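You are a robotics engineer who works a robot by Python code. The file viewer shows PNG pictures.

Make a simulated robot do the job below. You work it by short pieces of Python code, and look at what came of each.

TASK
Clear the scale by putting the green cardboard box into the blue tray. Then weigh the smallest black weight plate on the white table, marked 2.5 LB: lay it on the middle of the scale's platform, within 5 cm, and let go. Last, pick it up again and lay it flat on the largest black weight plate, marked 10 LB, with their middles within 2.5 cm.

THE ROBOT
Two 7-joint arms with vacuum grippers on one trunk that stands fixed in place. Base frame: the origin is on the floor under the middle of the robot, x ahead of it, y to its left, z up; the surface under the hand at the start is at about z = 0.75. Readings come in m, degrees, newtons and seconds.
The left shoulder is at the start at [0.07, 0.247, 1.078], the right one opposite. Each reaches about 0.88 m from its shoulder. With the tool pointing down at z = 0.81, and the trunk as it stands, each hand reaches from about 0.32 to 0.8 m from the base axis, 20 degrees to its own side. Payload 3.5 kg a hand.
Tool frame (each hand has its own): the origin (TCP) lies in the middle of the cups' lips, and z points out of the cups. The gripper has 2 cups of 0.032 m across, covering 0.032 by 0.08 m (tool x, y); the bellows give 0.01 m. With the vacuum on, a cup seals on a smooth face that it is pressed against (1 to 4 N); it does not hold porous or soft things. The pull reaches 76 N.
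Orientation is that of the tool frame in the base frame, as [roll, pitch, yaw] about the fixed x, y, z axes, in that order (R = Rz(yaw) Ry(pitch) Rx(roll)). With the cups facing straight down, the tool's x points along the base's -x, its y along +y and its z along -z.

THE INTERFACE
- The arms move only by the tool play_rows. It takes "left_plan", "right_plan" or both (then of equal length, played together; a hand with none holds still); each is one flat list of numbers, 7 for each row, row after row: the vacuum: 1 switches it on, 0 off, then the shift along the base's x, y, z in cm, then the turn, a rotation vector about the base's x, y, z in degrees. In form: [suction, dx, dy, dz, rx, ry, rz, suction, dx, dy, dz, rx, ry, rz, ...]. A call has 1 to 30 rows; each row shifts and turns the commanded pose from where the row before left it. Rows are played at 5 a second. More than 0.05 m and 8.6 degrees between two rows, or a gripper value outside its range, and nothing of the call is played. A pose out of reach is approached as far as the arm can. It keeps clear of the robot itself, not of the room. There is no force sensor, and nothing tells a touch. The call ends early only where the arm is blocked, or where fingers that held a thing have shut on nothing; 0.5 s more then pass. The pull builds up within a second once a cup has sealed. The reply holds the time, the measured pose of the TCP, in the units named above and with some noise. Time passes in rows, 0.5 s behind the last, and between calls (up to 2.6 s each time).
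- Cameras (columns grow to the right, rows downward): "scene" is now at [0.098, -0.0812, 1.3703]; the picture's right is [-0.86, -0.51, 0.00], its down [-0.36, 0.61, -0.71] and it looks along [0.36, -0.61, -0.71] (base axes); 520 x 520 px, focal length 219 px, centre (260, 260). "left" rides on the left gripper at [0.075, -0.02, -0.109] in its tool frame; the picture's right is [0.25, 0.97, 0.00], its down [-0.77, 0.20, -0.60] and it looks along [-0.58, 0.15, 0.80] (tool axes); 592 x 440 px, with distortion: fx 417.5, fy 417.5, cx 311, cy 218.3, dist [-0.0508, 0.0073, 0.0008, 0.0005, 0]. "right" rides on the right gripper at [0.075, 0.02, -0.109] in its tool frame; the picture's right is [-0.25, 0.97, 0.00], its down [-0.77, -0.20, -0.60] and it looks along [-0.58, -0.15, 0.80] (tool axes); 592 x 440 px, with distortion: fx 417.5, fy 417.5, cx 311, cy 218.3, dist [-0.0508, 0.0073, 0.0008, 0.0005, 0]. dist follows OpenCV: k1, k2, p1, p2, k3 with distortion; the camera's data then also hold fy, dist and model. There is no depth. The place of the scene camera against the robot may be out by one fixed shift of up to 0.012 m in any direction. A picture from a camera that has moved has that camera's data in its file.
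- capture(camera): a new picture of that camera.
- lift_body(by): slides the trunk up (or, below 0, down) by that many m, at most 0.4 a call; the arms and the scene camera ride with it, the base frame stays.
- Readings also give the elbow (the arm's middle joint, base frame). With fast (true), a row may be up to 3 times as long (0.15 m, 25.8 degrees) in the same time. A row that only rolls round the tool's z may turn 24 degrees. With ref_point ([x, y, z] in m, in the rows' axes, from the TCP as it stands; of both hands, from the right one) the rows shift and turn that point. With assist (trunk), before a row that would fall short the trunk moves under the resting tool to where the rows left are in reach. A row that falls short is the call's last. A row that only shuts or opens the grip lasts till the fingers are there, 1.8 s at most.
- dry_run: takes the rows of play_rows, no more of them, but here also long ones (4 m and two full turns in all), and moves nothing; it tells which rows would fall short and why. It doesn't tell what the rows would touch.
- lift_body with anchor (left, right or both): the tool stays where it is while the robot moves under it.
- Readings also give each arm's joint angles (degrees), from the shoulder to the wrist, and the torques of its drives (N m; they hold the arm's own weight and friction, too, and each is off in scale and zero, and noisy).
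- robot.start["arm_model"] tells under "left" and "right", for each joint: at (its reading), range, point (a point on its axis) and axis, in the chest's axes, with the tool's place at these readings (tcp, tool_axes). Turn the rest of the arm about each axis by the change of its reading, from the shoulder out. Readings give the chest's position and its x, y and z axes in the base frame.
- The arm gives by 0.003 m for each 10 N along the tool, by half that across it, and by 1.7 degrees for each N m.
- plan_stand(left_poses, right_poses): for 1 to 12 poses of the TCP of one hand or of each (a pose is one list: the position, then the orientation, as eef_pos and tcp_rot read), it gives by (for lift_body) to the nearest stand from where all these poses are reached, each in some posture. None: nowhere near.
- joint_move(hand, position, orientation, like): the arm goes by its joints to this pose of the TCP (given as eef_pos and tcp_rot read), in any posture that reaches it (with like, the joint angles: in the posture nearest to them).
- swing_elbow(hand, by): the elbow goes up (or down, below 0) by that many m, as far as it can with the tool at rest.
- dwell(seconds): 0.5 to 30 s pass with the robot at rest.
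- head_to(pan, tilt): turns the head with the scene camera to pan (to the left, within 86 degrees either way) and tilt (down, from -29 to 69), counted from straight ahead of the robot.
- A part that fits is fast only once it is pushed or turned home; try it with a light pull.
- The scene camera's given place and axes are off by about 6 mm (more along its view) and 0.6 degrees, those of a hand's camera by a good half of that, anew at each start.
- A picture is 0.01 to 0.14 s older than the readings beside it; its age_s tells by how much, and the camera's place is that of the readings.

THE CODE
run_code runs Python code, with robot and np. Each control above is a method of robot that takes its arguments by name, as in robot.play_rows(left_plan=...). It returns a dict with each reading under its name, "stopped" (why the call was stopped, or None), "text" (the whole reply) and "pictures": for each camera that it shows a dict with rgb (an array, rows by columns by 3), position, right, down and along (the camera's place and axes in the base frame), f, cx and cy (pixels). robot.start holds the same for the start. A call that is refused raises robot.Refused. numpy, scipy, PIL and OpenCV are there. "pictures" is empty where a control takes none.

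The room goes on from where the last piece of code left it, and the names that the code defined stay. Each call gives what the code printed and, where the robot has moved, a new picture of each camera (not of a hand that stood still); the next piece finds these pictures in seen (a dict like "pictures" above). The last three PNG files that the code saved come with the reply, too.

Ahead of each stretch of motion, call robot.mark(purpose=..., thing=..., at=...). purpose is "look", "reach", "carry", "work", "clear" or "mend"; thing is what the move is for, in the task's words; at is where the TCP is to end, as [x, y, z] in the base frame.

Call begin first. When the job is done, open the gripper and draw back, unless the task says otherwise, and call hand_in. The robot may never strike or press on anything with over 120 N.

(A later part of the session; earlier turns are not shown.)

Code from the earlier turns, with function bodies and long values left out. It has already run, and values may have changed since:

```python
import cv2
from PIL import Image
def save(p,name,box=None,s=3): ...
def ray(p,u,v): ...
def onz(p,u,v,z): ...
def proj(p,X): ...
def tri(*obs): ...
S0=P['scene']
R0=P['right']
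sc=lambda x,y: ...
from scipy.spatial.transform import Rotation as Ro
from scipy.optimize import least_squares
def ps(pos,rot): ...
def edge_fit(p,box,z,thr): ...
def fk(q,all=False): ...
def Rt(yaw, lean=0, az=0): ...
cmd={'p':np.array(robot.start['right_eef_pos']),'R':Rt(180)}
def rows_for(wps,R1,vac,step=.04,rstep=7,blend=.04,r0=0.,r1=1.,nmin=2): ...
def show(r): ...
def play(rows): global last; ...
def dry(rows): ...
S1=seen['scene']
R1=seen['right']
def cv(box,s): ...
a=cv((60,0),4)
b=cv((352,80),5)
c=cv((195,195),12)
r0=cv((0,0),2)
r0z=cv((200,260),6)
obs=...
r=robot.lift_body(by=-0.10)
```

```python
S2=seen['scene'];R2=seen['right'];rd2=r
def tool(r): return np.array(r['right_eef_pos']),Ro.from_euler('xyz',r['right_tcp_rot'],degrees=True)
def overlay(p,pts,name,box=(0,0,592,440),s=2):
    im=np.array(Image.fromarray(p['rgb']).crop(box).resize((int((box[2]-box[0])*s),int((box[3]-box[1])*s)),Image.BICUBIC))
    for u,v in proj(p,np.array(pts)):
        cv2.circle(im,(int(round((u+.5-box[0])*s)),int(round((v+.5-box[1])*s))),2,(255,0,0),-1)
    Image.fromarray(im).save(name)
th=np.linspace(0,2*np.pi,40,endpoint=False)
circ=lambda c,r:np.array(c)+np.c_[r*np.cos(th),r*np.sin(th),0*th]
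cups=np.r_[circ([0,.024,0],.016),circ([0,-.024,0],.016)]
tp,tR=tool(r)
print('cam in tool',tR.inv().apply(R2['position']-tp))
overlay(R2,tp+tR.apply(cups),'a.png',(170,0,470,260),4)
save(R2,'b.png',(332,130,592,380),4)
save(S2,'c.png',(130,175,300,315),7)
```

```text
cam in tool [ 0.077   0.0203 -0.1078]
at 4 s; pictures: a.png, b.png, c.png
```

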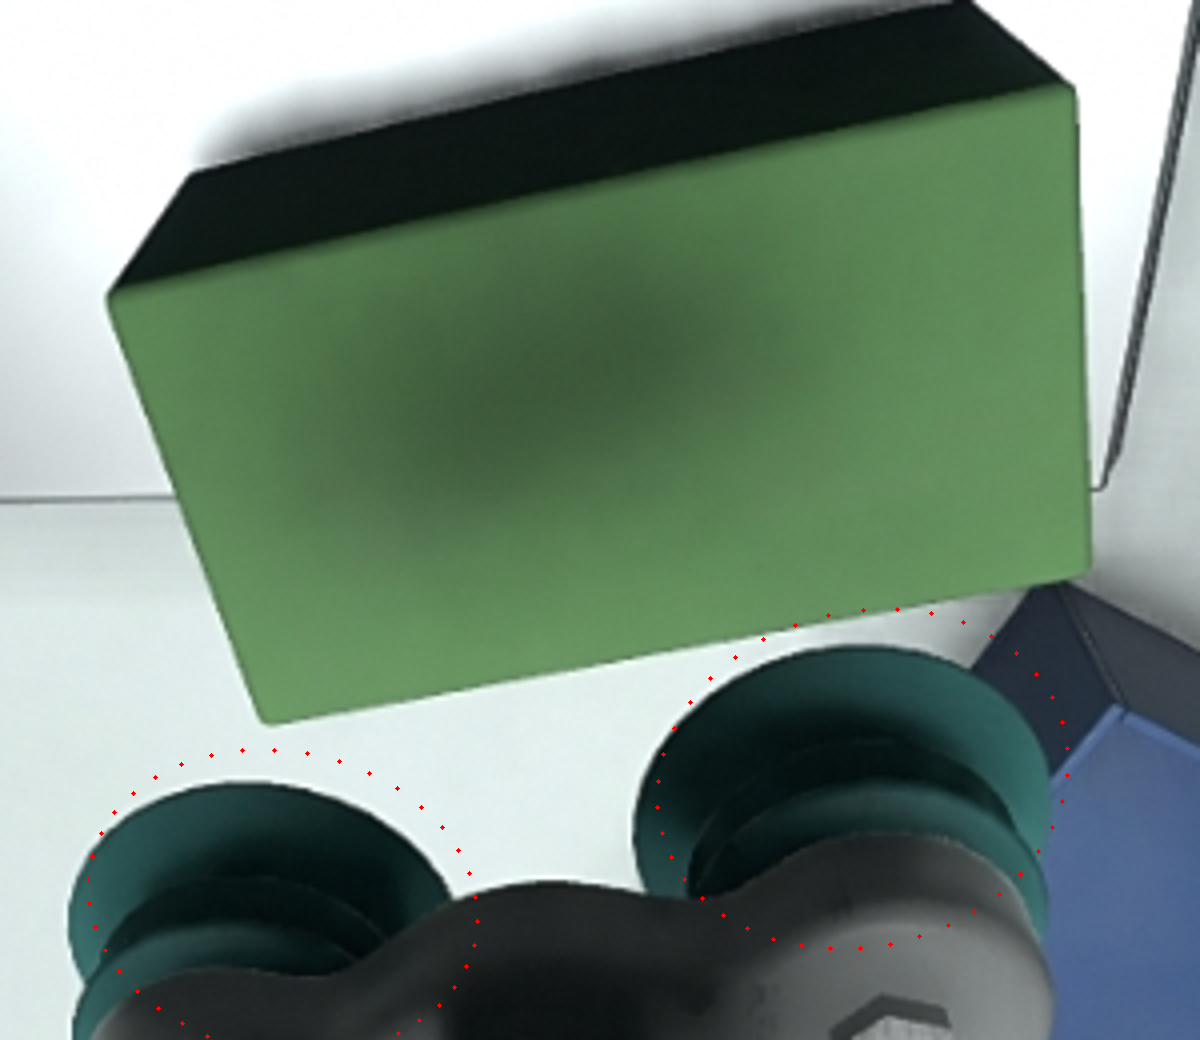

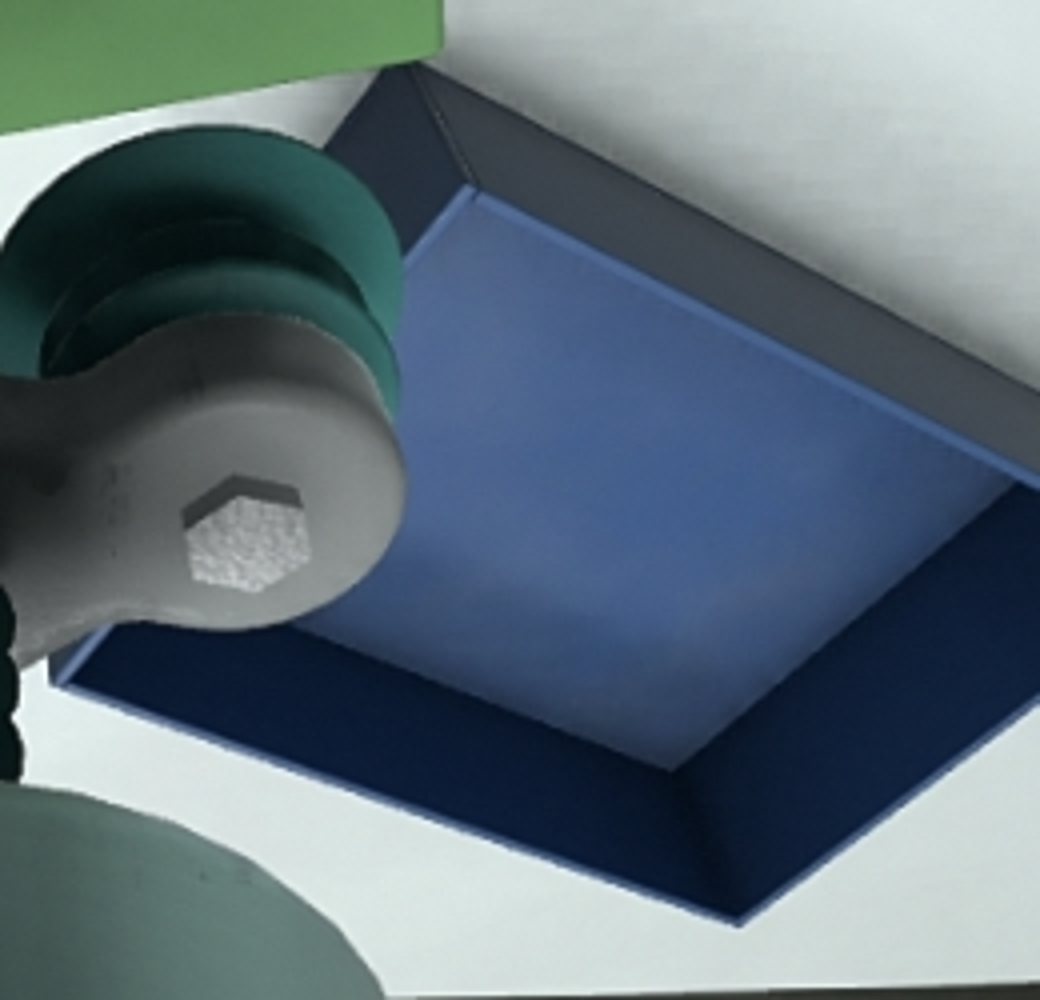

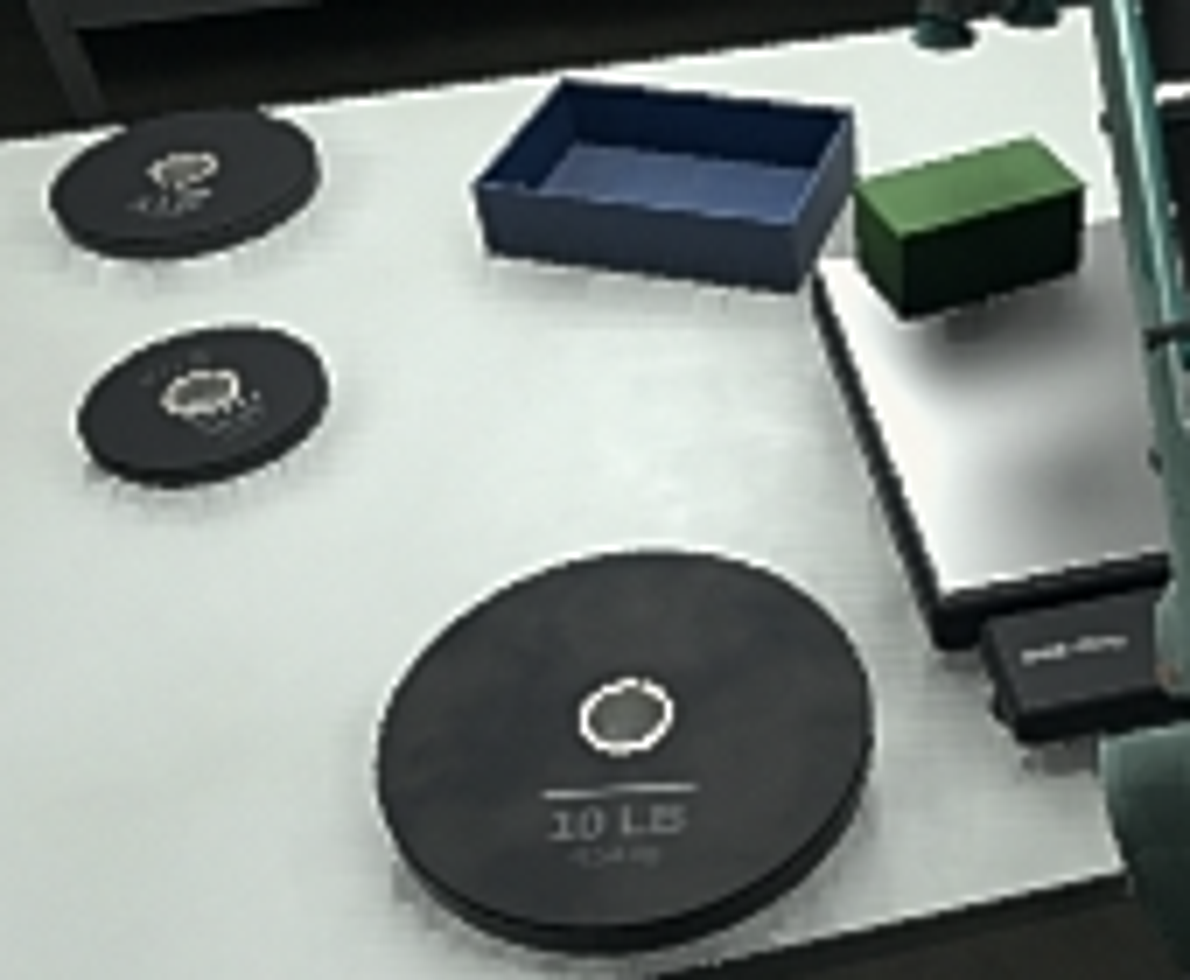

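```python
a2=cv((170,0),4);b2=cv((332,130),4);c2=cv((130,175),7)
add={'box_far_r':[(R2,*a2(263,727)),(S2,*c2(1032,137))],
'box_far_l':[(R2,*a2(1092,576)),(S2,*c2(856,183))],
'box_near_r':[(R2,*a2(105,295)),(S2,*c2(1087,184))],
'box_near_l':[(R2,*a2(1076,82)),(S2,*c2(903,233)),(S1,*c(769,437))],
'box_near_r_bot':[(R2,*a2(190,172)),(S2,*c2(1079,266))],
'scB':[(R2,25.3,127.3)],
'scC':[(R2,*a2(1101,487)),(S2,*c2(815,261))],
'scA':[(S2,*c2(941,597))],
'tr_near':[(R2,*b2(470,183)),(S2,*c2(794,225))],
'tr_near_bot':[(S2,*c2(798,294))],
'tr_left':[(S2,*c2(471,184))],
'tr_left_bot':[(S2,*c2(487,252))],
'tr_far':[(R2,*b2(740,928)),(S2,*c2(563,76))],
'tr_far_in':[(R2,*b2(673,771)),(S2,*c2(577,140))],
'tr_right':[(R2,*b2(49,685)),(S2,*c2(854,107)),(S1,*c(696,182))],
'small':[(S0,*sc(535,452)),(R0,*r0(1008,758)),(S2,*c2(201,392))],
'big':[(S0,*sc(819,685)),(R0,*r0(1166,392)),(S2,*c2(626,715))]}
for k,v in add.items():obs.setdefault(k,[]).extend(v)
cup_px=[(-.024,a2(*q)) for q in [(69,915),(85,858),(140,805),(240,781),(330,797),(400,836),(445,885),(75,960)]]+[(.024,a2(*q)) for q in [(633,830),(660,748),(740,677),(870,644),(960,661),(1025,720),(1050,790),(640,880)]]
Rc=np.array([[-.2506,.9681,0],[-.7714,-.1997,-.6042],[-.5849,-.1514,.7968]]).T;tc=np.array([.075,.02,-.109])
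def corr(p,x=None):
    x=CAL if x is None else x
    d=x[:6] if 'dist' in p else x[6:12]
    M=np.c_[p['right'],p['down'],p['along']];q=dict(p)
    q['position']=p['position']+M@d[:3];M=M@Ro.from_rotvec(d[3:]).as_matrix()
    q['right'],q['down'],q['along']=M.T;return q
camT=dict(R2);camT['position']=tc;camT['right'],camT['down'],camT['along']=Rc.T
levels=[['box_far_r','box_far_l','box_near_r','box_near_l'],['scA','scB','scC','box_near_r_bot'],['tr_near','tr_left','tr_far','tr_right'],['tr_near_bot','tr_left_bot']]
def BA():
    global CAL,PT
    names=list(obs);x0=np.r_[np.zeros(12),np.concatenate([tri(*obs[k])[0] for k in names])]
    def res(x):
        o=[x[:3]/.003,x[3:6]/.005,x[6:9]/.007,x[9:12]/.009];X=dict(zip(names,x[12:].reshape(-1,3)))
        for k in names:
            for p,u,v in obs[k]: o.append((proj(corr(p,x),X[k])[0]-[u,v])/(1.2 if 'dist' in p else .45))
        ct=corr(camT,x)
        o.append([(np.linalg.norm(onz(ct,u,v,-.0005)[:2]-[0,y])-.016)/.0012 for y,(u,v) in cup_px])
        for l in levels:
            z=np.array([X[k][2] for k in l]);o.append((z-z.mean())/.0007)
        return np.concatenate(o)
    s=least_squares(res,x0,x_scale=.01);CAL=s.x[:12];PT=dict(zip(names,s.x[12:].reshape(-1,3)))
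    print('rms',np.sqrt(np.mean(s.fun**2)),CAL)
    for k in names:print(k,PT[k])
BA()
```

```text
rms 0.598877550521773 [ 0.0011 -0.0028 -0.0001  0.0128  0.0001 -0.0035  0.0024  0.0037  0.0026
 -0.0039 -0.0074  0.0024]
box_far_r [ 0.4386 -0.7811  0.8449]
box_far_l [ 0.499  -0.689   0.8451]
box_near_r [ 0.3887 -0.7479  0.8452]
box_near_r_bot [ 0.3886 -0.7478  0.7909]
scB [ 0.3296 -0.8766  0.7903]
scC [ 0.5211 -0.6848  0.7898]
scA [ 0.3305 -0.4952  0.7896]
tr_near [ 0.5532 -0.7055  0.7933]
tr_near_bot [ 0.5525 -0.7058  0.7462]
tr_left [ 0.7438 -0.6473  0.7934]
tr_left_bot [ 0.7419 -0.6471  0.7462]
tr_far [ 0.7849 -0.7804  0.7933]
tr_far_in [ 0.7803 -0.7786  0.748 ]
box_near_l [ 0.4487 -0.6558  0.8455]
tr_right [ 0.594  -0.8401  0.7933]
small [ 0.7715 -0.4537  0.7556]
big [ 0.4214 -0.3826  0.7661]
at 4 s; pictures: none, as the robot has not moved
```

```python
g=np.array([.433,-.7208,.842])
robot.mark(purpose='reach',thing='green cardboard box',at=[float(x) for x in g])
rw=rows_for([g+[0,0,.03],g],Rt(146.8),0,step=.025,r1=.6);rw[-2:,0]=1
rw=np.r_[rw,[[1,0,0,0,0,0,0]]*2];print(rw)
r=play(rw)
```

```text
[[ 0.     -0.0771  0.0463 -0.6391 -0.      0.     -0.2674]
 [ 0.     -0.1873  0.1124 -1.552  -0.      0.     -0.6493]
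 [ 0.     -0.2778  0.1667 -2.4679  0.      0.     -1.0312]
 [ 0.     -0.1532  0.0919 -2.2972  0.      0.     -0.2521]
 [ 1.     -0.0046  0.0027 -1.3828  0.      0.      0.    ]
 [ 1.      0.      0.     -0.461   0.      0.      0.    ]
 [ 1.      0.      0.      0.      0.      0.      0.    ]
 [ 1.      0.      0.      0.      0.      0.      0.    ]]
None | t 5.9 pos [0.4339, -0.7228, 0.8434] rot [179.7, 0.0, 147.0] 
 q [134.2, 34.6, -55.8, 65.4, -41.4, -55.6, 9.0] 
 tau [13.8, -16.48, -1.15, -4.11, 0.19, -0.21, -0.13] elbow [0.2824, -0.4724, 1.1614] chest [-0.0004, -0.0011, 0.9794]
 cmd [ 0.433  -0.7208  0.842 ] [180.    0.  146.8] 8 rows
at 6 s; pictures: scene, right
```

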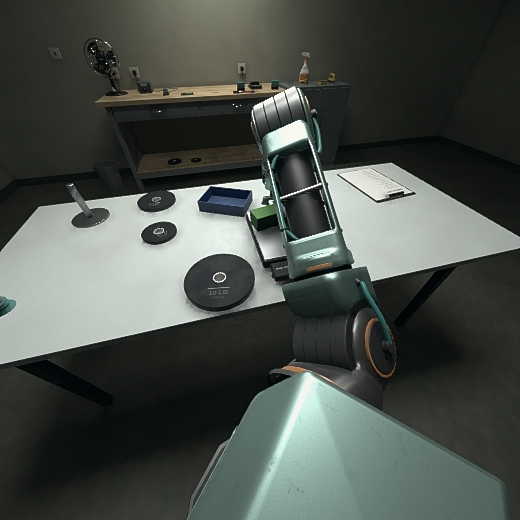

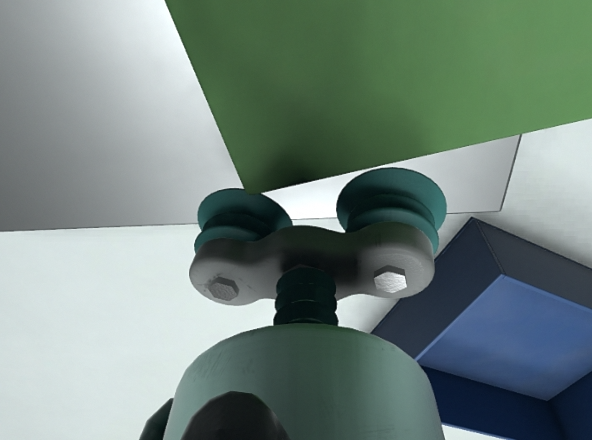

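```python
S3=seen['scene'];R3=seen['right'];rd3=r
print(r['text'])
print({k:(v['age_s']) for k,v in r['pictures'].items()})
q=robot.capture(camera='right');print(q['text']);R3b=q['pictures']['right']
q=robot.capture(camera='scene');S3b=q['pictures']['scene']
ims=[p['rgb'] for p in ([r['pictures']['right']] if 'right' in r['pictures'] else [])+[R3b]]
Image.fromarray(np.hstack(ims)).save('a.png')
ss=[S2]+([r['pictures']['scene']] if 'scene' in r['pictures'] else [])+[S3b]
Image.fromarray(np.hstack([p['rgb'][180:260,235:300] for p in ss])).resize((65*8*len(ss),640),Image.BICUBIC).save('b.png')
save(R3b,'c.png',(150,100,530,340),3.5)
```

```text
clock: 5.9
left_eef_pos: [0.5293, -0.0136, 0.9858]
left_tcp_rot: [-180.0, 0.0, 179.9]
left_joint angles: [146.6, -9.1, 44.0, 77.8, 43.5, -65.3, 1.4]
left_joint torques: [17.4, 8.04, 3.73, -5.41, -0.07, -0.14, -0.02]
left_elbow: [0.2809, 0.1686, 1.2584]
right_eef_pos: [0.4339, -0.7228, 0.8434]
right_tcp_rot: [179.7, 0.0, 147.0]
right_joint angles: [134.2, 34.6, -55.8, 65.4, -41.4, -55.6, 9.0]
right_joint torques: [13.8, -16.48, -1.15, -4.11, 0.19, -0.21, -0.13]
right_elbow: [0.2824, -0.4724, 1.1614]
right joints allow a turn about the tool's z of: [250.0, -210.0]
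trunk travel left (down, up): [-0.474, 0.366]
chest position: [-0.0004, -0.0011, 0.9794]
chest axes: [[1.0, 0.0, -0.0002], [0.0, 1.0, 0.0003], [0.0002, -0.0003, 1.0]]
head pan, tilt: [-59.4, 45.0]
{}
taken
at 6 s; pictures: a.png, b.png, c.png
```

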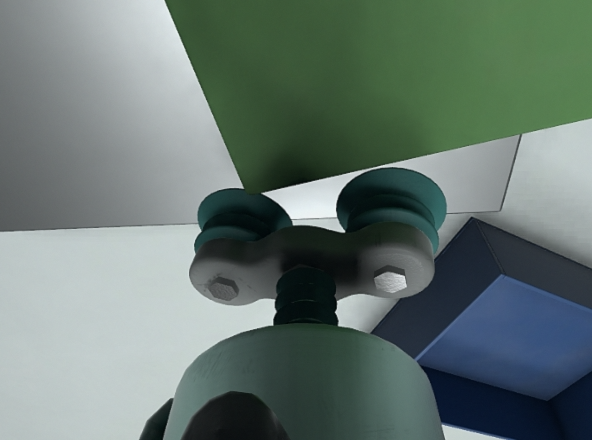

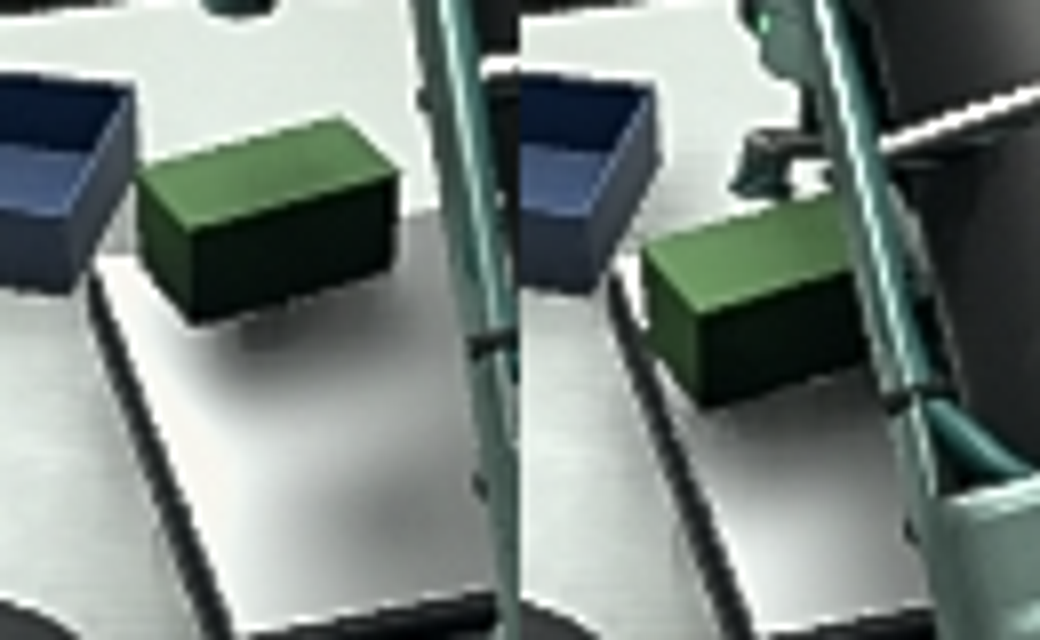

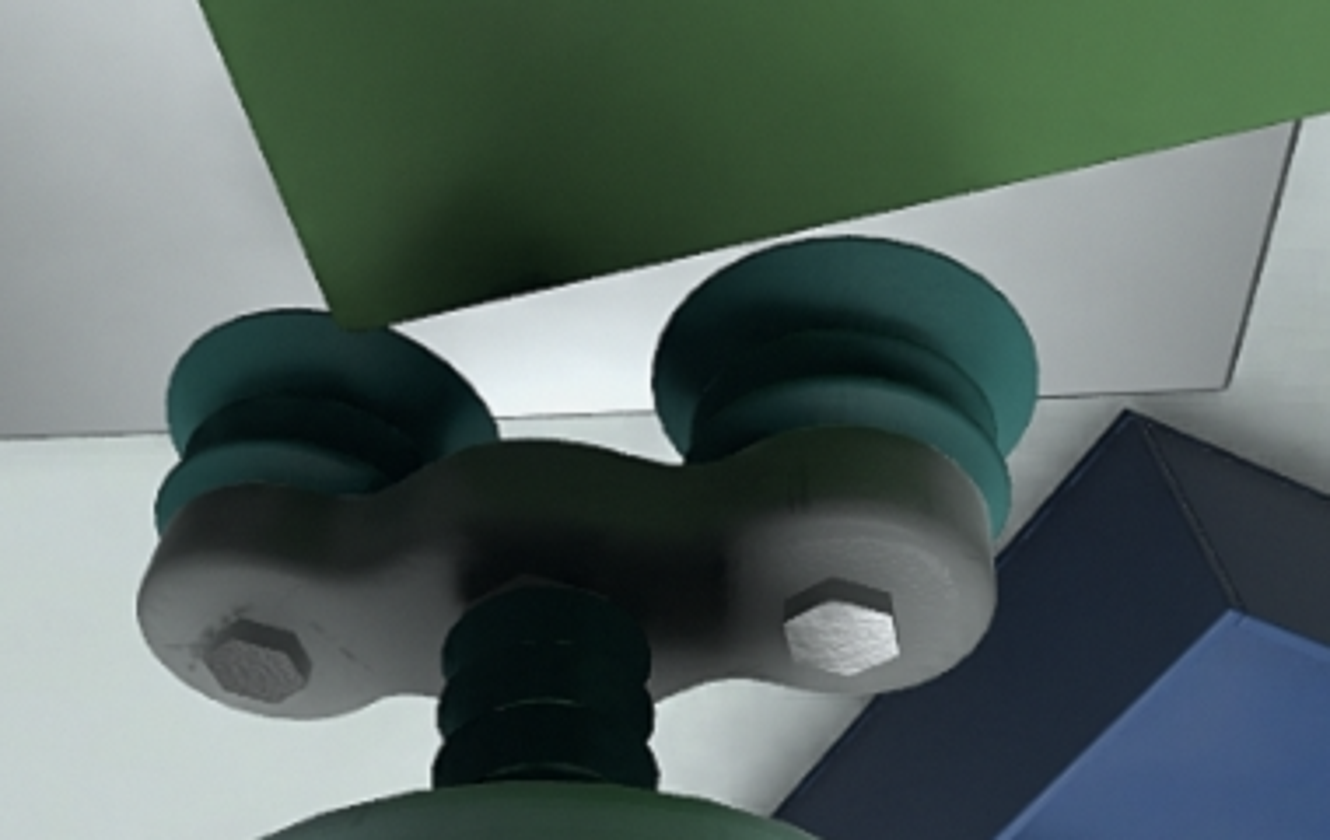

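```python
a3=cv((150,100),3.5);b3=cv((235-65,180),8)
Rk=corr(R3b);Sk=corr(S3b)
print('scale C',onz(Rk,*a3(1226,387),.79),'tray',onz(Rk,*a3(1231,608),.7933),onz(Rk,*a3(1125,407),.7462))
for z in (.845,.85):
    print(z,[onz(Rk,*a3(*q),z) for q in [(338,334),(199,0),(1330,112)]])
    print('  scene',[onz(Sk,*b3(*q),z) for q in [(640,245),(698,315),(857,270),(825,197)]])
print(onz(Sk,*b3(705,412),.79))
obs['scC'].append((R3b,*a3(1226,387)));obs['tr_near'].append((R3b,*a3(1231,608)));obs['tr_near_bot'].append((R3b,*a3(1125,407)))
BA()
cp3=[(-.024,a3(*q)) for q in [(166,400),(185,355),(230,322),(295,308),(440,360),(490,415),(175,440)]]+[(.024,a3(*q)) for q in [(651,380),(680,310),(760,255),(850,235),(940,255),(1015,310),(1040,380),(1020,440),(665,430)]]
ct=corr(camT)
def rr(x):
    R=Ro.from_rotvec([x[0],x[1],0]);n=R.apply([0,0,1]);piv=np.array([0,0,x[2]]);o_=[]
    for y,(u,v) in cp3:
        cc=piv+R.apply(np.array([0,y,0])-piv)+[0,0,x[3]];o,d=ray(ct,u,v);X=o+d*((cc-o)@n)/(d@n);o_.append(np.linalg.norm(X-cc)-.016)
    return o_
s=least_squares(rr,[-.1,0,-.02,0]);print(np.degrees(s.x[:2]),s.x[2:],np.std(s.fun))
```

```text
scale C [ 0.5218 -0.6855  0.79  ] tray [ 0.5545 -0.7068  0.7933] [ 0.5514 -0.7061  0.7462]
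0.845 [array([ 0.412 , -0.7256,  0.845 ]), array([ 0.3867, -0.7091,  0.845 ]), array([ 0.4562, -0.6575,  0.845 ])]
  scene [array([ 0.4689, -0.6306,  0.845 ]), array([ 0.4195, -0.5982,  0.845 ]), array([ 0.378, -0.661,  0.845]), array([ 0.4179, -0.7059,  0.845 ])]
0.85 [array([ 0.4105, -0.7226,  0.85  ]), array([ 0.3864, -0.7069,  0.85  ]), array([ 0.4525, -0.6578,  0.85  ])]
  scene [array([ 0.4645, -0.6241,  0.85  ]), array([ 0.4156, -0.5921,  0.85  ]), array([ 0.3746, -0.6541,  0.85  ]), array([ 0.4141, -0.6985,  0.85  ])]
[ 0.4207 -0.6043  0.79  ]
rms 0.604798736923363 [ 0.0012 -0.0029 -0.0001  0.0115 -0.0007 -0.0046  0.0028  0.003   0.0033
 -0.004  -0.0073  0.0019]
box_far_r [ 0.4385 -0.7811  0.8455]
box_far_l [ 0.4986 -0.6892  0.8457]
box_near_r [ 0.3887 -0.748   0.8458]
box_near_r_bot [ 0.3886 -0.748   0.7916]
scB [ 0.3298 -0.8767  0.791 ]
scC [ 0.5208 -0.6853  0.7907]
scA [ 0.3303 -0.4957  0.7903]
tr_near [ 0.5529 -0.7061  0.7942]
tr_near_bot [ 0.552  -0.7064  0.746 ]
tr_left [ 0.7429 -0.6475  0.7942]
tr_left_bot [ 0.7418 -0.6476  0.7461]
tr_far [ 0.7839 -0.7803  0.7941]
tr_far_in [ 0.7797 -0.7787  0.7485]
box_near_l [ 0.4484 -0.6561  0.8461]
tr_right [ 0.5935 -0.8399  0.7942]
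small [ 0.7706 -0.4541  0.7563]
big [ 0.4211 -0.3833  0.7666]
[-9.1379  2.5063] [-0.0179 -0.0015] 0.00020968308548278925
at 6 s; pictures: none, as the robot has not moved
```

```python
bc=np.array([.4165,-.6628]);ul=np.array([.545,.839]);un=np.array([-.839,.545])
g=np.r_[bc+.007*un-.007*ul-[.0008,-.0018],.842]
robot.mark(purpose='mend',thing='green cardboard box',at=[float(x) for x in g+[0,0,.035]])
rw=rows_for([cmd['p']+[0,0,.04],g+[0,0,.035]],Rt(146.8),0,step=.025,blend=.02)
r=play(np.r_[[[0]*7],rw])
```

```text
None | t 8.2 pos [0.4065, -0.6641, 0.8807] rot [179.8, 0.1, 147.0] 
 q [140.5, 22.5, -63.1, 83.8, -43.0, -50.1, 6.3] 
 tau [13.94, -15.17, -1.7, -4.0, -0.01, -0.11, -0.06] elbow [0.2852, -0.4098, 1.2141] chest [-0.0004, -0.001, 0.9794]
 cmd [ 0.406  -0.6631  0.877 ] [180.    0.  146.8] 7 rows
at 8 s; pictures: scene, right
```

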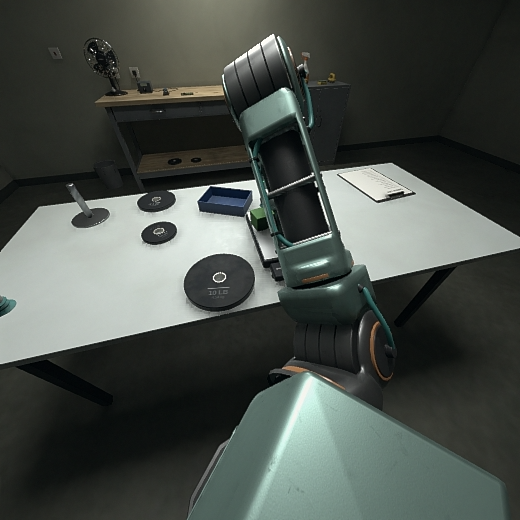

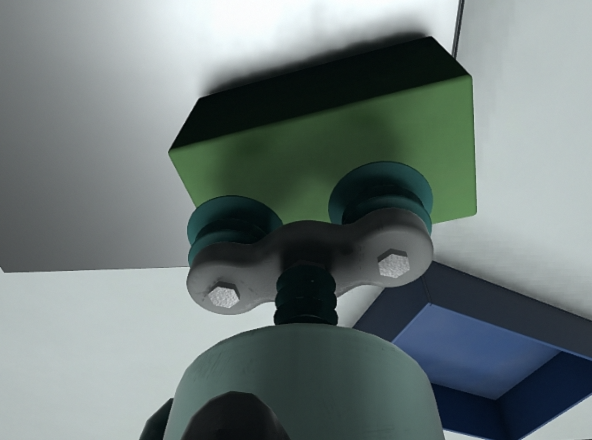

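```python
R4=seen['right'];rd4=r;Rk=corr(R4)
for z in (.843,.846,.85):
    C=np.array([onz(Rk,u,v,z) for u,v in [(167.3,150.3),(472,74.5),(476.3,214)]])
    print(z,C[:,:2].ravel(),np.linalg.norm(C[1]-C[0]),np.linalg.norm(C[2]-C[1]),(C[0]+C[2])/2,np.degrees(np.arctan2(*(C[1]-C[0])[[1,0]])))
print([onz(Rk,u,v,.791) for u,v in [(199.5,97.5),(430.5,36)]])
```

```text
0.843 [ 0.3614 -0.6934  0.4224 -0.599   0.4728 -0.632 ] 0.11236496511708481 0.0601962540200846 [ 0.4171 -0.6627  0.843 ] 57.13552769876143
0.846 [ 0.3613 -0.6915  0.4209 -0.5991  0.4702 -0.6314] 0.1099720937839014 0.058914342968364834 [ 0.4157 -0.6614  0.846 ] 57.13552769876138
0.85 [ 0.361  -0.6889  0.419  -0.5992  0.4668 -0.6306] 0.10678159867299013 0.05720512823273866 [ 0.4139 -0.6598  0.85  ] 57.1355276987614
[array([ 0.3614, -0.6918,  0.791 ]), array([ 0.4206, -0.5999,  0.791 ])]
at 8 s; pictures: none, as the robot has not moved
```

```python
def sync(): cmd['p']=np.array(last['right_eef_pos'])
sync();g=np.array([.406,-.6635,.8405])
robot.mark(purpose='reach',thing='green cardboard box',at=[float(x) for x in g])
rw=rows_for([g],Rt(146.8),0,step=.02);rw[-2:,0]=1
r=play(np.r_[rw,[[1,0,0,0,0,0,0]]*2])
```

```text
None | t 9.5 pos [0.4049, -0.6654, 0.8489] rot [179.9, 0.3, 146.9] 
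 q [136.2, 23.4, -62.8, 84.6, -44.0, -45.4, 6.3] 
 tau [-16.7, 24.25, 8.68, 12.42, -0.6, -0.5, -0.17] elbow [0.2988, -0.4141, 1.1978] chest [-0.0003, 0.0023, 0.9786]
 cmd [ 0.406  -0.6635  0.8405] [180.    0.  146.8] 6 rows
at 10 s; pictures: scene, right
```

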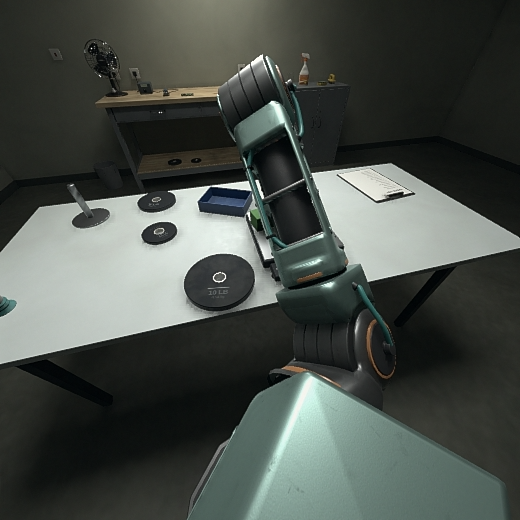

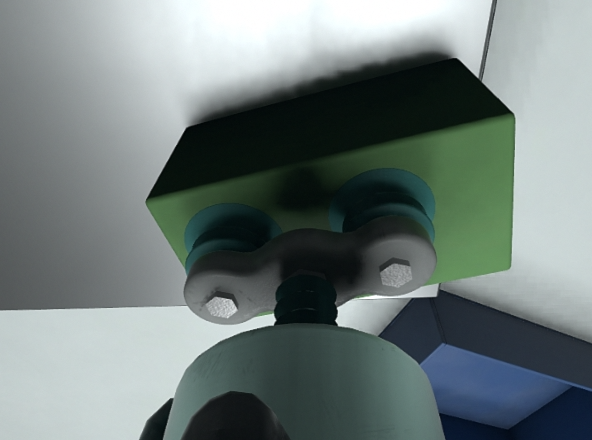

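```python
R5=seen['right'];rd5=r
def jac(q):
    q=np.array(q,float);p0,R0_=fk(q);J=[]
    for i in range(7):
        e=q.copy();e[i]+=.01;p,R=fk(e);J.append(np.r_[p-p0,Ro.from_matrix(R@np.linalg.inv(R0_)).as_rotvec()]/np.radians(.01))
    return np.array(J).T
def force(r,ref):
    J=jac(r['right_joint angles']);dt=np.array(r['right_joint torques'])-ref['right_joint torques']
    return np.linalg.lstsq(J[:3].T,dt,rcond=None)[0]
print('force on world',force(rd5,rd4))
q=robot.capture(camera='right');print(q.keys());R5b=q['pictures']['right'];print(R5['position'],R5b['position'],R4['position'])
for k in (robot.start,rd2,rd3,rd4,rd5):
    print(fk(k['right_joint angles'])[0]+k['chest position'],k['right_eef_pos'],k['chest axes'][2])
save(R5b,'a.png',(130,40,530,340),3.5)
```

```text
force on world [   3.7689  -20.4042 -104.464 ]
dict_keys(['stopped', 'text', 'taken', 'pictures'])
[ 0.3525 -0.6071  0.9531] [ 0.3525 -0.6071  0.9531] [ 0.3533 -0.606   0.9856]
[ 0.1953 -0.6226  1.026 ] [0.1958, -0.6231, 1.026] [0.0001, -0.0002, 1.0]
[ 0.4389 -0.7277  0.9332] [0.4407, -0.7275, 0.9318] [-0.0002, 0.0, 1.0]
[ 0.4329 -0.7235  0.845 ] [0.4339, -0.7228, 0.8434] [0.0002, -0.0003, 1.0]
[ 0.4051 -0.6654  0.8808] [0.4065, -0.6641, 0.8807] [0.0002, -0.0002, 1.0]
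[ 0.4058 -0.6635  0.8458] [0.4049, -0.6654, 0.8489] [-0.0012, 0.0018, 1.0]
at 10 s; pictures: a.png
```

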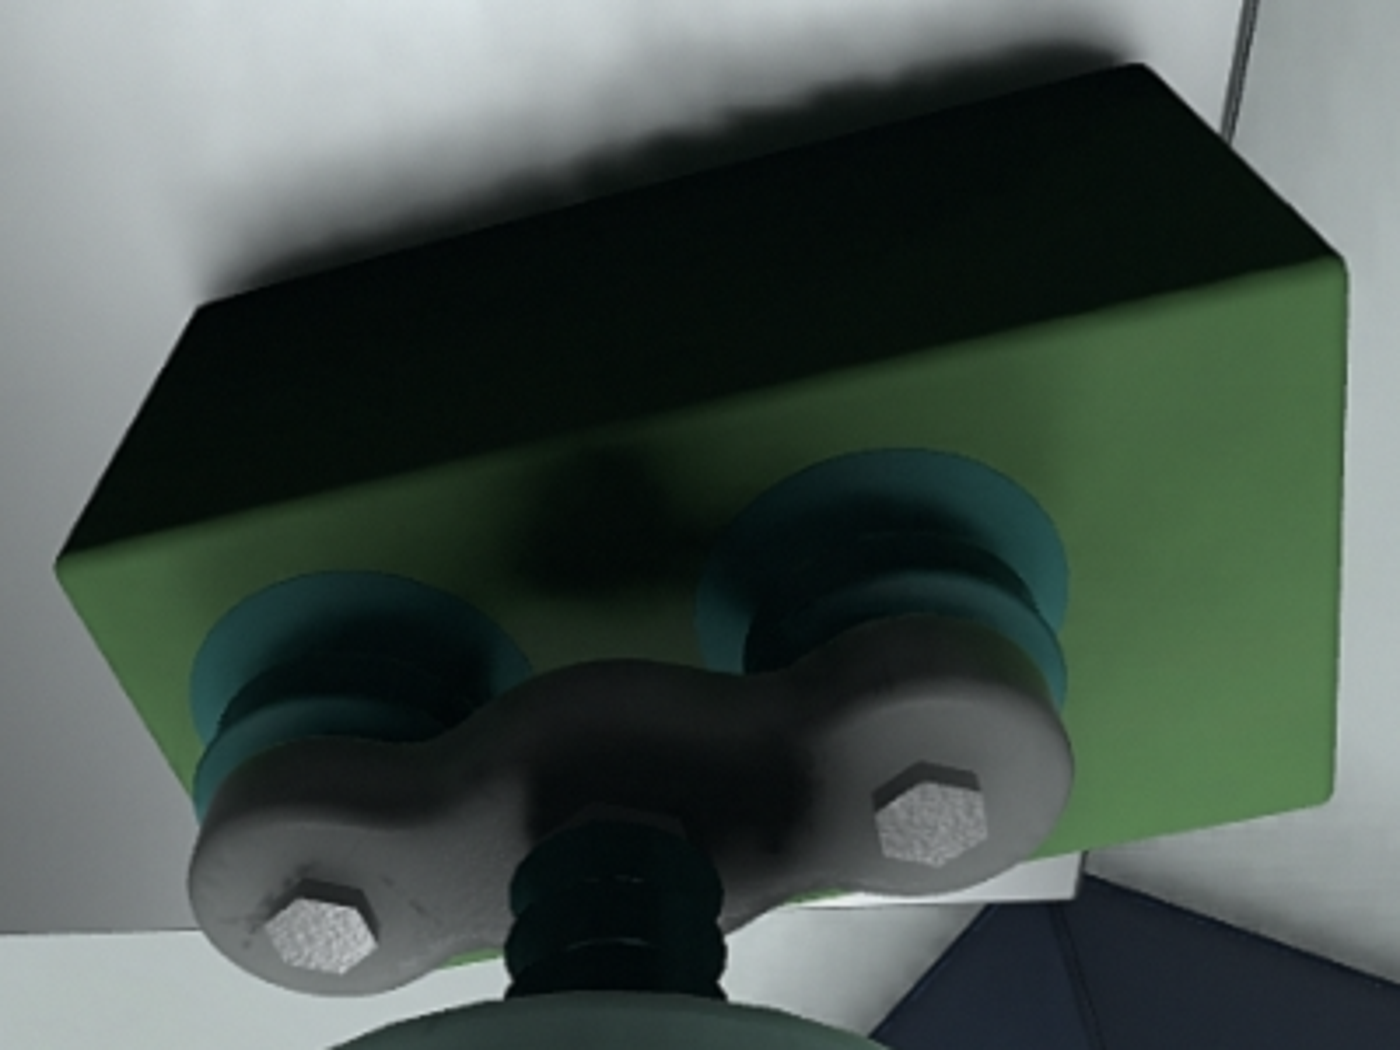

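```python
a5=cv((130,40),3.5)
cp3=[(-.024,a5(*q)) for q in [(190,690),(210,632),(270,585),(350,570),(440,588),(505,635),(528,665),(197,735)]]+[(.024,a5(*q)) for q in [(694,610),(725,535),(800,473),(900,448),(990,466),(1050,520),(1069,580),(1060,630),(702,655)]]
s=least_squares(lambda x:rr([x[0],x[1],-.018,x[2]]),[0,0,0]);print('compress',np.degrees(s.x[:2]),s.x[2],np.std(s.fun))
cp3=cup_px
s=least_squares(lambda x:rr([x[0],x[1],-.018,x[2]]),[0,0,0]);print('free',np.degrees(s.x[:2]),s.x[2],np.std(s.fun))
Rk=corr(R5b)
for z in (.846,.85,.853):
    C=np.array([onz(Rk,*a5(u,v),z) for u,v in [(52,563),(1350,253),(1335,800)]])
    print(z,C[:,:2].ravel(),np.linalg.norm(C[1]-C[0]),np.linalg.norm(C[2]-C[1]),(C[0]+C[2])/2)
obs['b2_nr']=[(R4,167.3,150.3),(R5b,*a5(52,563))]
obs['b2_nl']=[(R4,472,74.5),(R5b,*a5(1350,253)),(S3b,*b3(698,315))]
obs['b2_fl']=[(R4,476.3,214),(R5b,*a5(1335,800)),(S3b,*b3(640,245))]
obs['scC'].append((R5b,*a5(1074,898)))
levels[0]+=['b2_nr','b2_nl','b2_fl']
BA()
```

```text
compress [ 0.3    -2.0135] -0.004237210500414103 0.00019581239444443476
free [ 0.2078 -1.2074] -0.00032013367218426366 0.00019653865881323021
0.846 [ 0.3623 -0.6921  0.4212 -0.5994  0.4711 -0.6315] 0.10981981226650592 0.05935001649619158 [ 0.4167 -0.6618  0.846 ]
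0.85 [ 0.3619 -0.6888  0.4186 -0.5996  0.4666 -0.6305] 0.10565069346671412 0.057096896003308646 [ 0.4143 -0.6596  0.85  ]
0.853 [ 0.3616 -0.6863  0.4166 -0.5998  0.4632 -0.6297] 0.10252385436687009 0.05540705563364628 [ 0.4124 -0.658   0.853 ]
rms 0.6027566751453818 [ 0.0012 -0.0031  0.0001  0.0102 -0.0004 -0.0046  0.0024  0.0011  0.0025
 -0.0055 -0.0068  0.0015]
box_far_r [ 0.4384 -0.7808  0.8464]
box_far_l [ 0.4983 -0.6892  0.8466]
box_near_r [ 0.3889 -0.7478  0.8468]
box_near_r_bot [ 0.3888 -0.748   0.7922]
scB [ 0.3302 -0.8764  0.7916]
scC [ 0.5206 -0.6855  0.7913]
scA [ 0.3304 -0.496   0.791 ]
tr_near [ 0.553  -0.7062  0.7944]
tr_near_bot [ 0.5521 -0.7065  0.7462]
tr_left [ 0.7431 -0.6478  0.7944]
tr_left_bot [ 0.7421 -0.6479  0.7463]
tr_far [ 0.7842 -0.7805  0.7943]
tr_far_in [ 0.7801 -0.779   0.7487]
box_near_l [ 0.4483 -0.6562  0.847 ]
tr_right [ 0.5936 -0.84    0.7944]
small [ 0.7707 -0.4541  0.7569]
big [ 0.4213 -0.3836  0.7671]
b2_nr [ 0.3618 -0.6912  0.8468]
b2_nl [ 0.4206 -0.5994  0.8467]
b2_fl [ 0.4698 -0.6313  0.8469]
at 10 s; pictures: none, as the robot has not moved
```

```python
tp,tR=tool(rd5)
bt=np.array([np.r_[np.array([.4163,-.6615])+sx*.055*ul+sy*.03*un,z] for z in (tp[2],tp[2]-.055) for sx,sy in ((-1,1),(1,1),(1,-1),(-1,-1))])
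boxT=Rt(146.9).inv().apply(bt-tp);print(boxT)
tn=PT['tr_near'][:2];tu=PT['tr_left'][:2]-tn;tu/=np.linalg.norm(tu);tw=np.array([tu[1],-tu[0]]);print(np.degrees(np.arctan2(tu[1],tu[0])))
def intray(X): return np.c_[(X[:,:2]-tn)@tu-.003,(X[:,:2]-tn)@tw-.003,X[:,2]]
for lean in (12,13,14,15):
    Rp=Rt(107.1,lean,-72.9);B=Rp.apply(boxT)
    p=np.r_[tn,0];I=intray(B+p);p[:2]+=(.011-I[:,0].min())*tu+(.007-I[:,1].min())*tw;p[2]=.754-B[:,2].min()
    wr=p-Rp.apply([0,0,.19])-[.07,-.2475,.9795]
    print(lean,p,np.linalg.norm(wr),np.linalg.norm(wr+[0,0,.06]))
    dry(rows_for([cmd['p']+[0,0,.065],p+[0,0,.085],p],Rp,1,r0=.1,r1=.75))
print(intray(B+p))
```

```text
[[ 0.0225 -0.0456 -0.    ]
 [ 0.0227  0.0645  0.    ]
 [-0.0373  0.0646  0.    ]
 [-0.0375 -0.0455 -0.    ]
 [ 0.0225 -0.0456  0.055 ]
 [ 0.0227  0.0645  0.055 ]
 [-0.0373  0.0646  0.055 ]
 [-0.0375 -0.0455  0.055 ]]
17.080494141912105
12 [ 0.6194 -0.7195  0.8125] 0.6914516163849697 0.6956786684640031
every row is in reach
13 [ 0.6193 -0.7194  0.8127] 0.6886848831854451 0.6928821412165003
every row is in reach
14 [ 0.6193 -0.7193  0.8129] 0.6859267845891384 0.6900874987475756
every row is in reach
15 [ 0.6193 -0.7192  0.813 ] 0.6831783712150998 0.6872957207301675
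every row is in reach
[[0.011  0.0072 0.8072]
 [0.1211 0.007  0.8071]
 [0.1212 0.065  0.8227]
 [0.0111 0.0652 0.8227]
 [0.011  0.0214 0.754 ]
 [0.1211 0.0212 0.754 ]
 [0.1212 0.0792 0.7695]
 [0.0111 0.0794 0.7696]]
at 10 s; pictures: scene
```

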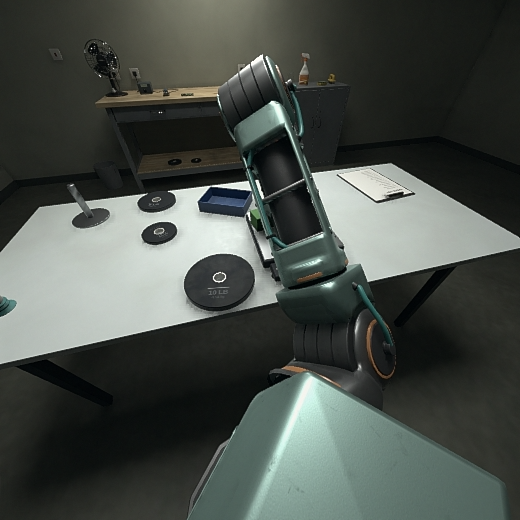

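```python
pT=np.array([.6195,-.7195,.814]);RT=Rt(107.1,14,-72.9)
robot.mark(purpose='carry',thing='green cardboard box',at=[float(x) for x in pT])
rw=rows_for([cmd['p']+[0,0,.07],pT+[0,0,.07]],RT,1,r0=.15,r1=.9,blend=.03)
r=play(rw)
```

```text
None | t 12.1 pos [0.6176, -0.72, 0.8815] rot [-179.9, 14.2, 107.2] 
 q [110.1, 36.7, -23.3, 17.8, -12.0, -76.1, 44.5] 
 tau [-17.82, 17.34, -0.82, 12.48, 0.34, 0.08, -0.11] elbow [0.3439, -0.4717, 1.047] chest [0.0014, 0.0003, 0.9776]
 cmd [ 0.6195 -0.7195  0.884 ] [180.   14.  107.1] 11 rows
at 12 s; pictures: scene, right
```

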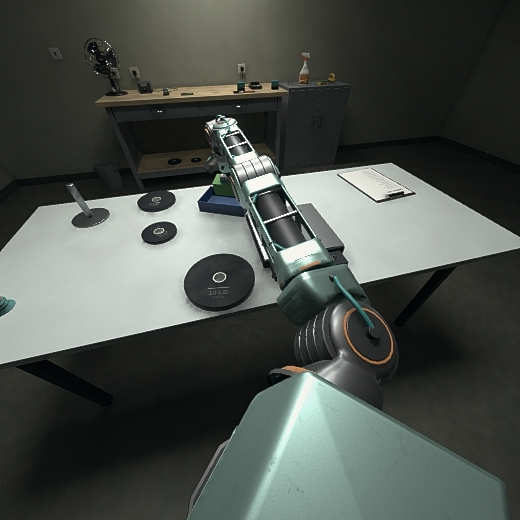

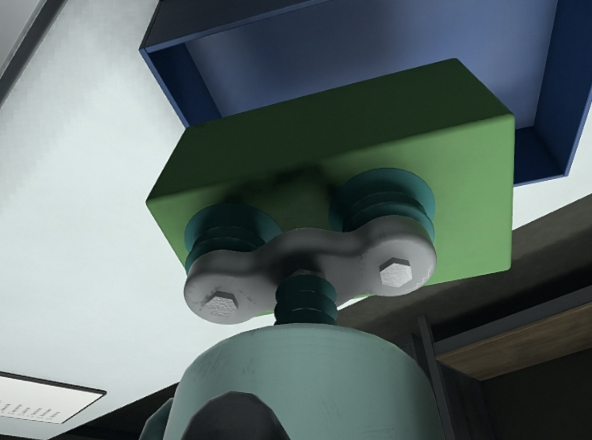

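```python
R6=seen['right'];S6=seen['scene'];rd6=r;Rk=corr(R6)
print(onz(Rk,138.5,49,.7944),onz(Rk,568,177,.7944))
tp,tR=tool(r);print(intray(tp+tR.apply(boxT)))
# gravity model from the free readings
def greg(q):
    q=np.array(q,float);cols=[]
    def zs(q):
        p,R,pts=fk(q,True);return np.array([pts[3][2],pts[5][2],p[2]])
    z0=zs(q)
    return np.array([(zs(q+np.eye(7)[i]*.01)-z0)/np.radians(.01) for i in range(7)])
fr=[robot.start,rd2,rd4]
gw=np.linalg.lstsq(np.vstack([greg(k['right_joint angles']) for k in fr]),np.concatenate([k['right_joint torques'] for k in fr]),rcond=None)[0]
def F(r):
    q=r['right_joint angles'];dt=np.array(r['right_joint torques'])-greg(q)@gw;j=jac(q)[2];return round(float(j@dt/(j@j)),1)
print(gw,[F(k) for k in fr+[rd3,rd5,rd6]])
```

```text
[ 0.551  -0.7072  0.7944] [ 0.7848 -0.7831  0.7944]
[[0.0091 0.0074 0.8761]
 [0.1192 0.0071 0.8758]
 [0.1194 0.0653 0.8906]
 [0.0093 0.0656 0.8908]
 [0.0091 0.0209 0.8227]
 [0.1191 0.0206 0.8225]
 [0.1193 0.0788 0.8372]
 [0.0093 0.0791 0.8375]]
[   42.9248  1580.3899 -1559.2356] [0.3, 0.9, -1.3, -2.2, -99.9, 16.5]
at 12 s; pictures: none, as the robot has not moved
```

```python
A_=np.vstack([greg(k['right_joint angles']) for k in fr]);y_=np.concatenate([k['right_joint torques'] for k in fr])
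gw=np.r_[np.linalg.lstsq(A_[:,:2],y_-3*A_[:,2],rcond=None)[0],3]
print(gw,[F(k) for k in fr+[rd3,rd5,rd6]])
r=play(rows_for([[.6198,-.7195,.813]],RT,1,step=.025));print(F(r))
```

```text
[40.708  18.5229  3.    ] [0.8, 0.1, -0.7, -1.6, -99.6, -71.6]
None | t 13.6 pos [0.6186, -0.7202, 0.8087] rot [-179.9, 14.2, 107.2] 
 q [107.2, 36.0, -24.1, 26.0, -13.5, -65.6, 46.5] 
 tau [-16.93, 15.55, -0.41, 11.57, 0.42, 0.04, -0.17] elbow [0.3444, -0.4713, 1.0382] chest [0.0014, 0.0002, 0.9776]
 cmd [ 0.6198 -0.7195  0.813 ] [180.   14.  107.1] 6 rows
-69.3
at 14 s; pictures: scene, right
```

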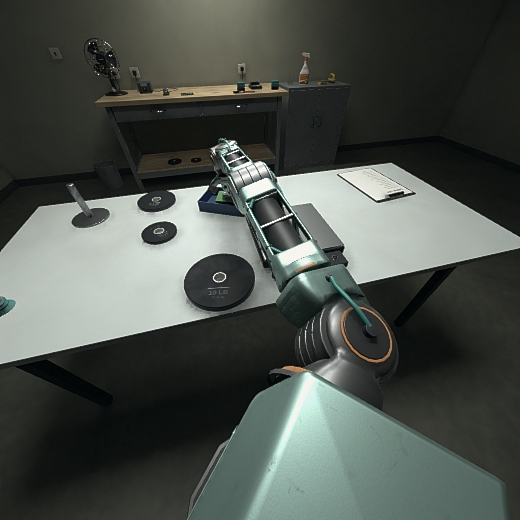

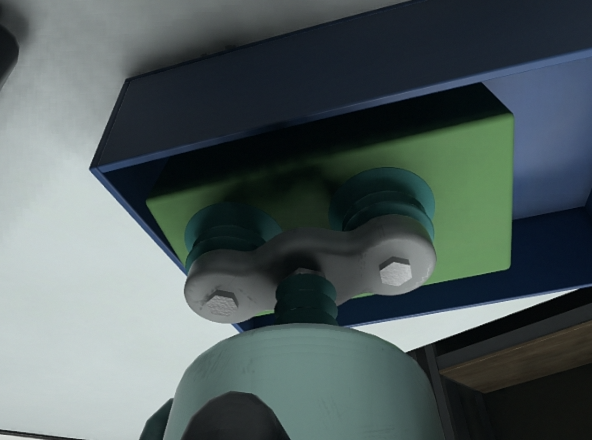

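```python
R7=seen['right'];rd7=r;Rk=corr(R7)
print(tri((Rk,89.5,168),(corr(R6),138.5,49),(corr(R2),*b2(470,183)),(corr(R3b),*a3(1231,608))))
print(tri((Rk,126.5,78.5),(corr(R1),*b(277,86)),(corr(R3b),*a3(1125,407))))
# box corners in the camera frame, from the grasp picture
k5=corr(R5b);M5=np.c_[k5['right'],k5['down'],k5['along']];M7=np.c_[Rk['right'],Rk['down'],Rk['along']]
for n in ('b2_nr','b2_nl'):
    X=PT[n].copy();X[2]=.7915;print(M7@M5.T@(X-k5['position'])+Rk['position'])
im=(255*(R7['rgb']/255.)**.55).astype(np.uint8);Image.fromarray(im).resize((1184,880),Image.BICUBIC).save('a.png')
```

```text
(array([ 0.5514, -0.7059,  0.7962]), [0.0003, 0.0004, 0.0008, 0.0003])
(array([ 0.5517, -0.7063,  0.7467]), [0.0004, 0.0009, 0.0006])
[ 0.5721 -0.7239  0.7513]
[ 0.6759 -0.6906  0.7508]
at 14 s; pictures: a.png
```

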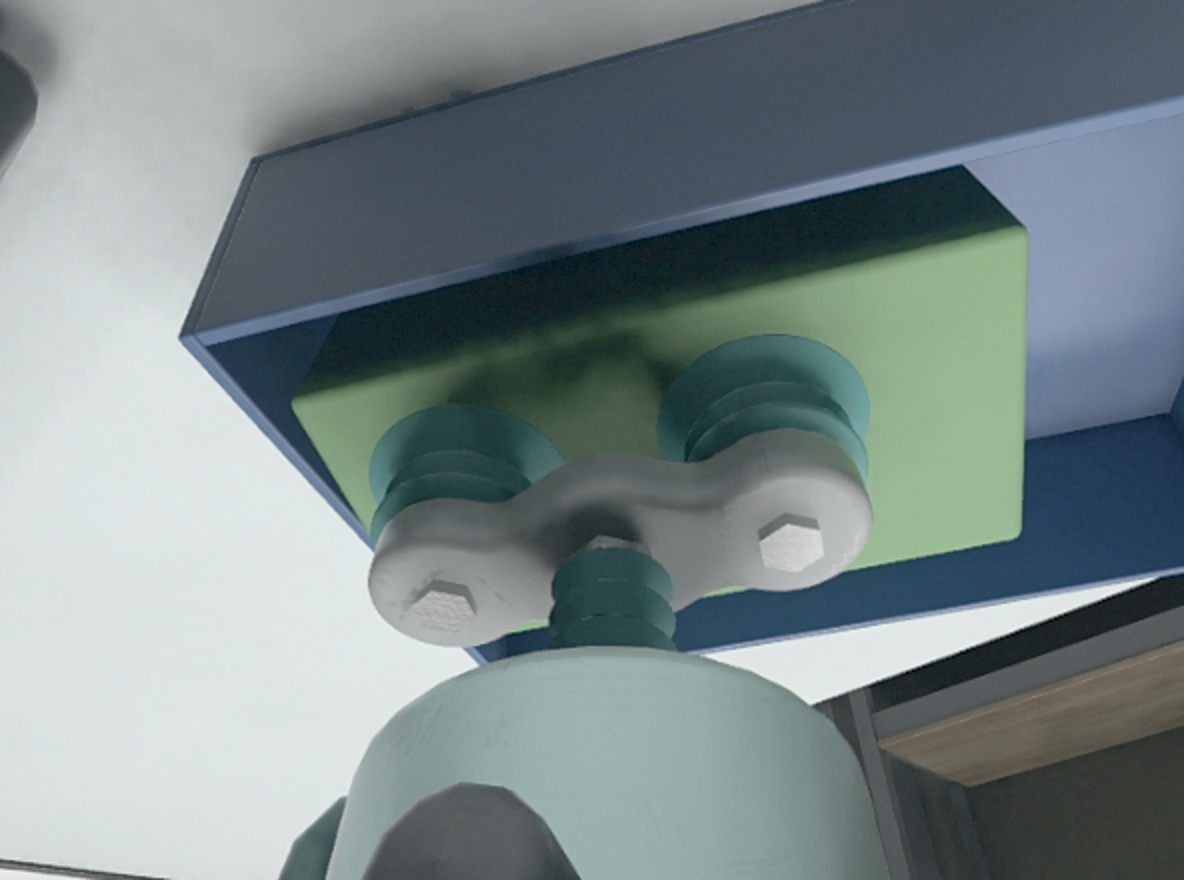

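```python
up=cmd['p']+[-.006,.010,.065]
robot.mark(purpose='clear',thing='green cardboard box',at=[float(x) for x in up])
r=play(np.r_[[[0]*7]*3,rows_for([up],RT,0,step=.035)]);print(F(r))
Rrel=robot.capture(camera='right')['pictures']['right'];save(Rrel,'a.png',None,1.5)
az=-16.4;er=np.array([np.cos(np.radians(az)),np.sin(np.radians(az))])
gp=np.r_[PT['small'][:2]-.034*er,.762];RP=Rt(180+az,3,az)
rw=rows_for([[.68,-.55,.875],gp+[0,0,.075]],RP,0,r1=.85,blend=.08);dry(rw)
robot.mark(purpose='reach',thing='smallest black weight plate, 2.5 LB',at=[float(x) for x in gp])
r=play(rw);print(F(r))
```

```text
None | t 15.9 pos [0.6143, -0.709, 0.8755] rot [-179.9, 14.2, 107.2] 
 q [116.0, 33.6, -30.4, 30.0, -18.7, -68.9, 50.4] 
 tau [19.24, -9.56, 0.33, -4.81, 0.6, -0.04, -0.17] elbow [0.3402, -0.4552, 1.0842] chest [-0.0007, -0.0001, 0.9783]
 cmd [ 0.6138 -0.7095  0.878 ] [180.   14.  107.1] 7 rows
-4.8
every row is in reach
None | t 18.9 pos [0.7381, -0.4454, 0.8355] rot [180.0, 3.0, 163.4] 
 q [102.4, 18.1, -6.7, 16.3, -20.6, -82.0, 18.2] 
 tau [24.24, -2.68, 1.35, -5.07, 0.07, -0.11, -0.15] elbow [0.4081, -0.3629, 1.0205] chest [-0.0008, 0.0002, 0.9785]
 cmd [ 0.738  -0.4445  0.837 ] [180.    3.  163.6] 13 rows
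-5.5
at 19 s; pictures: scene, right, a.png
```

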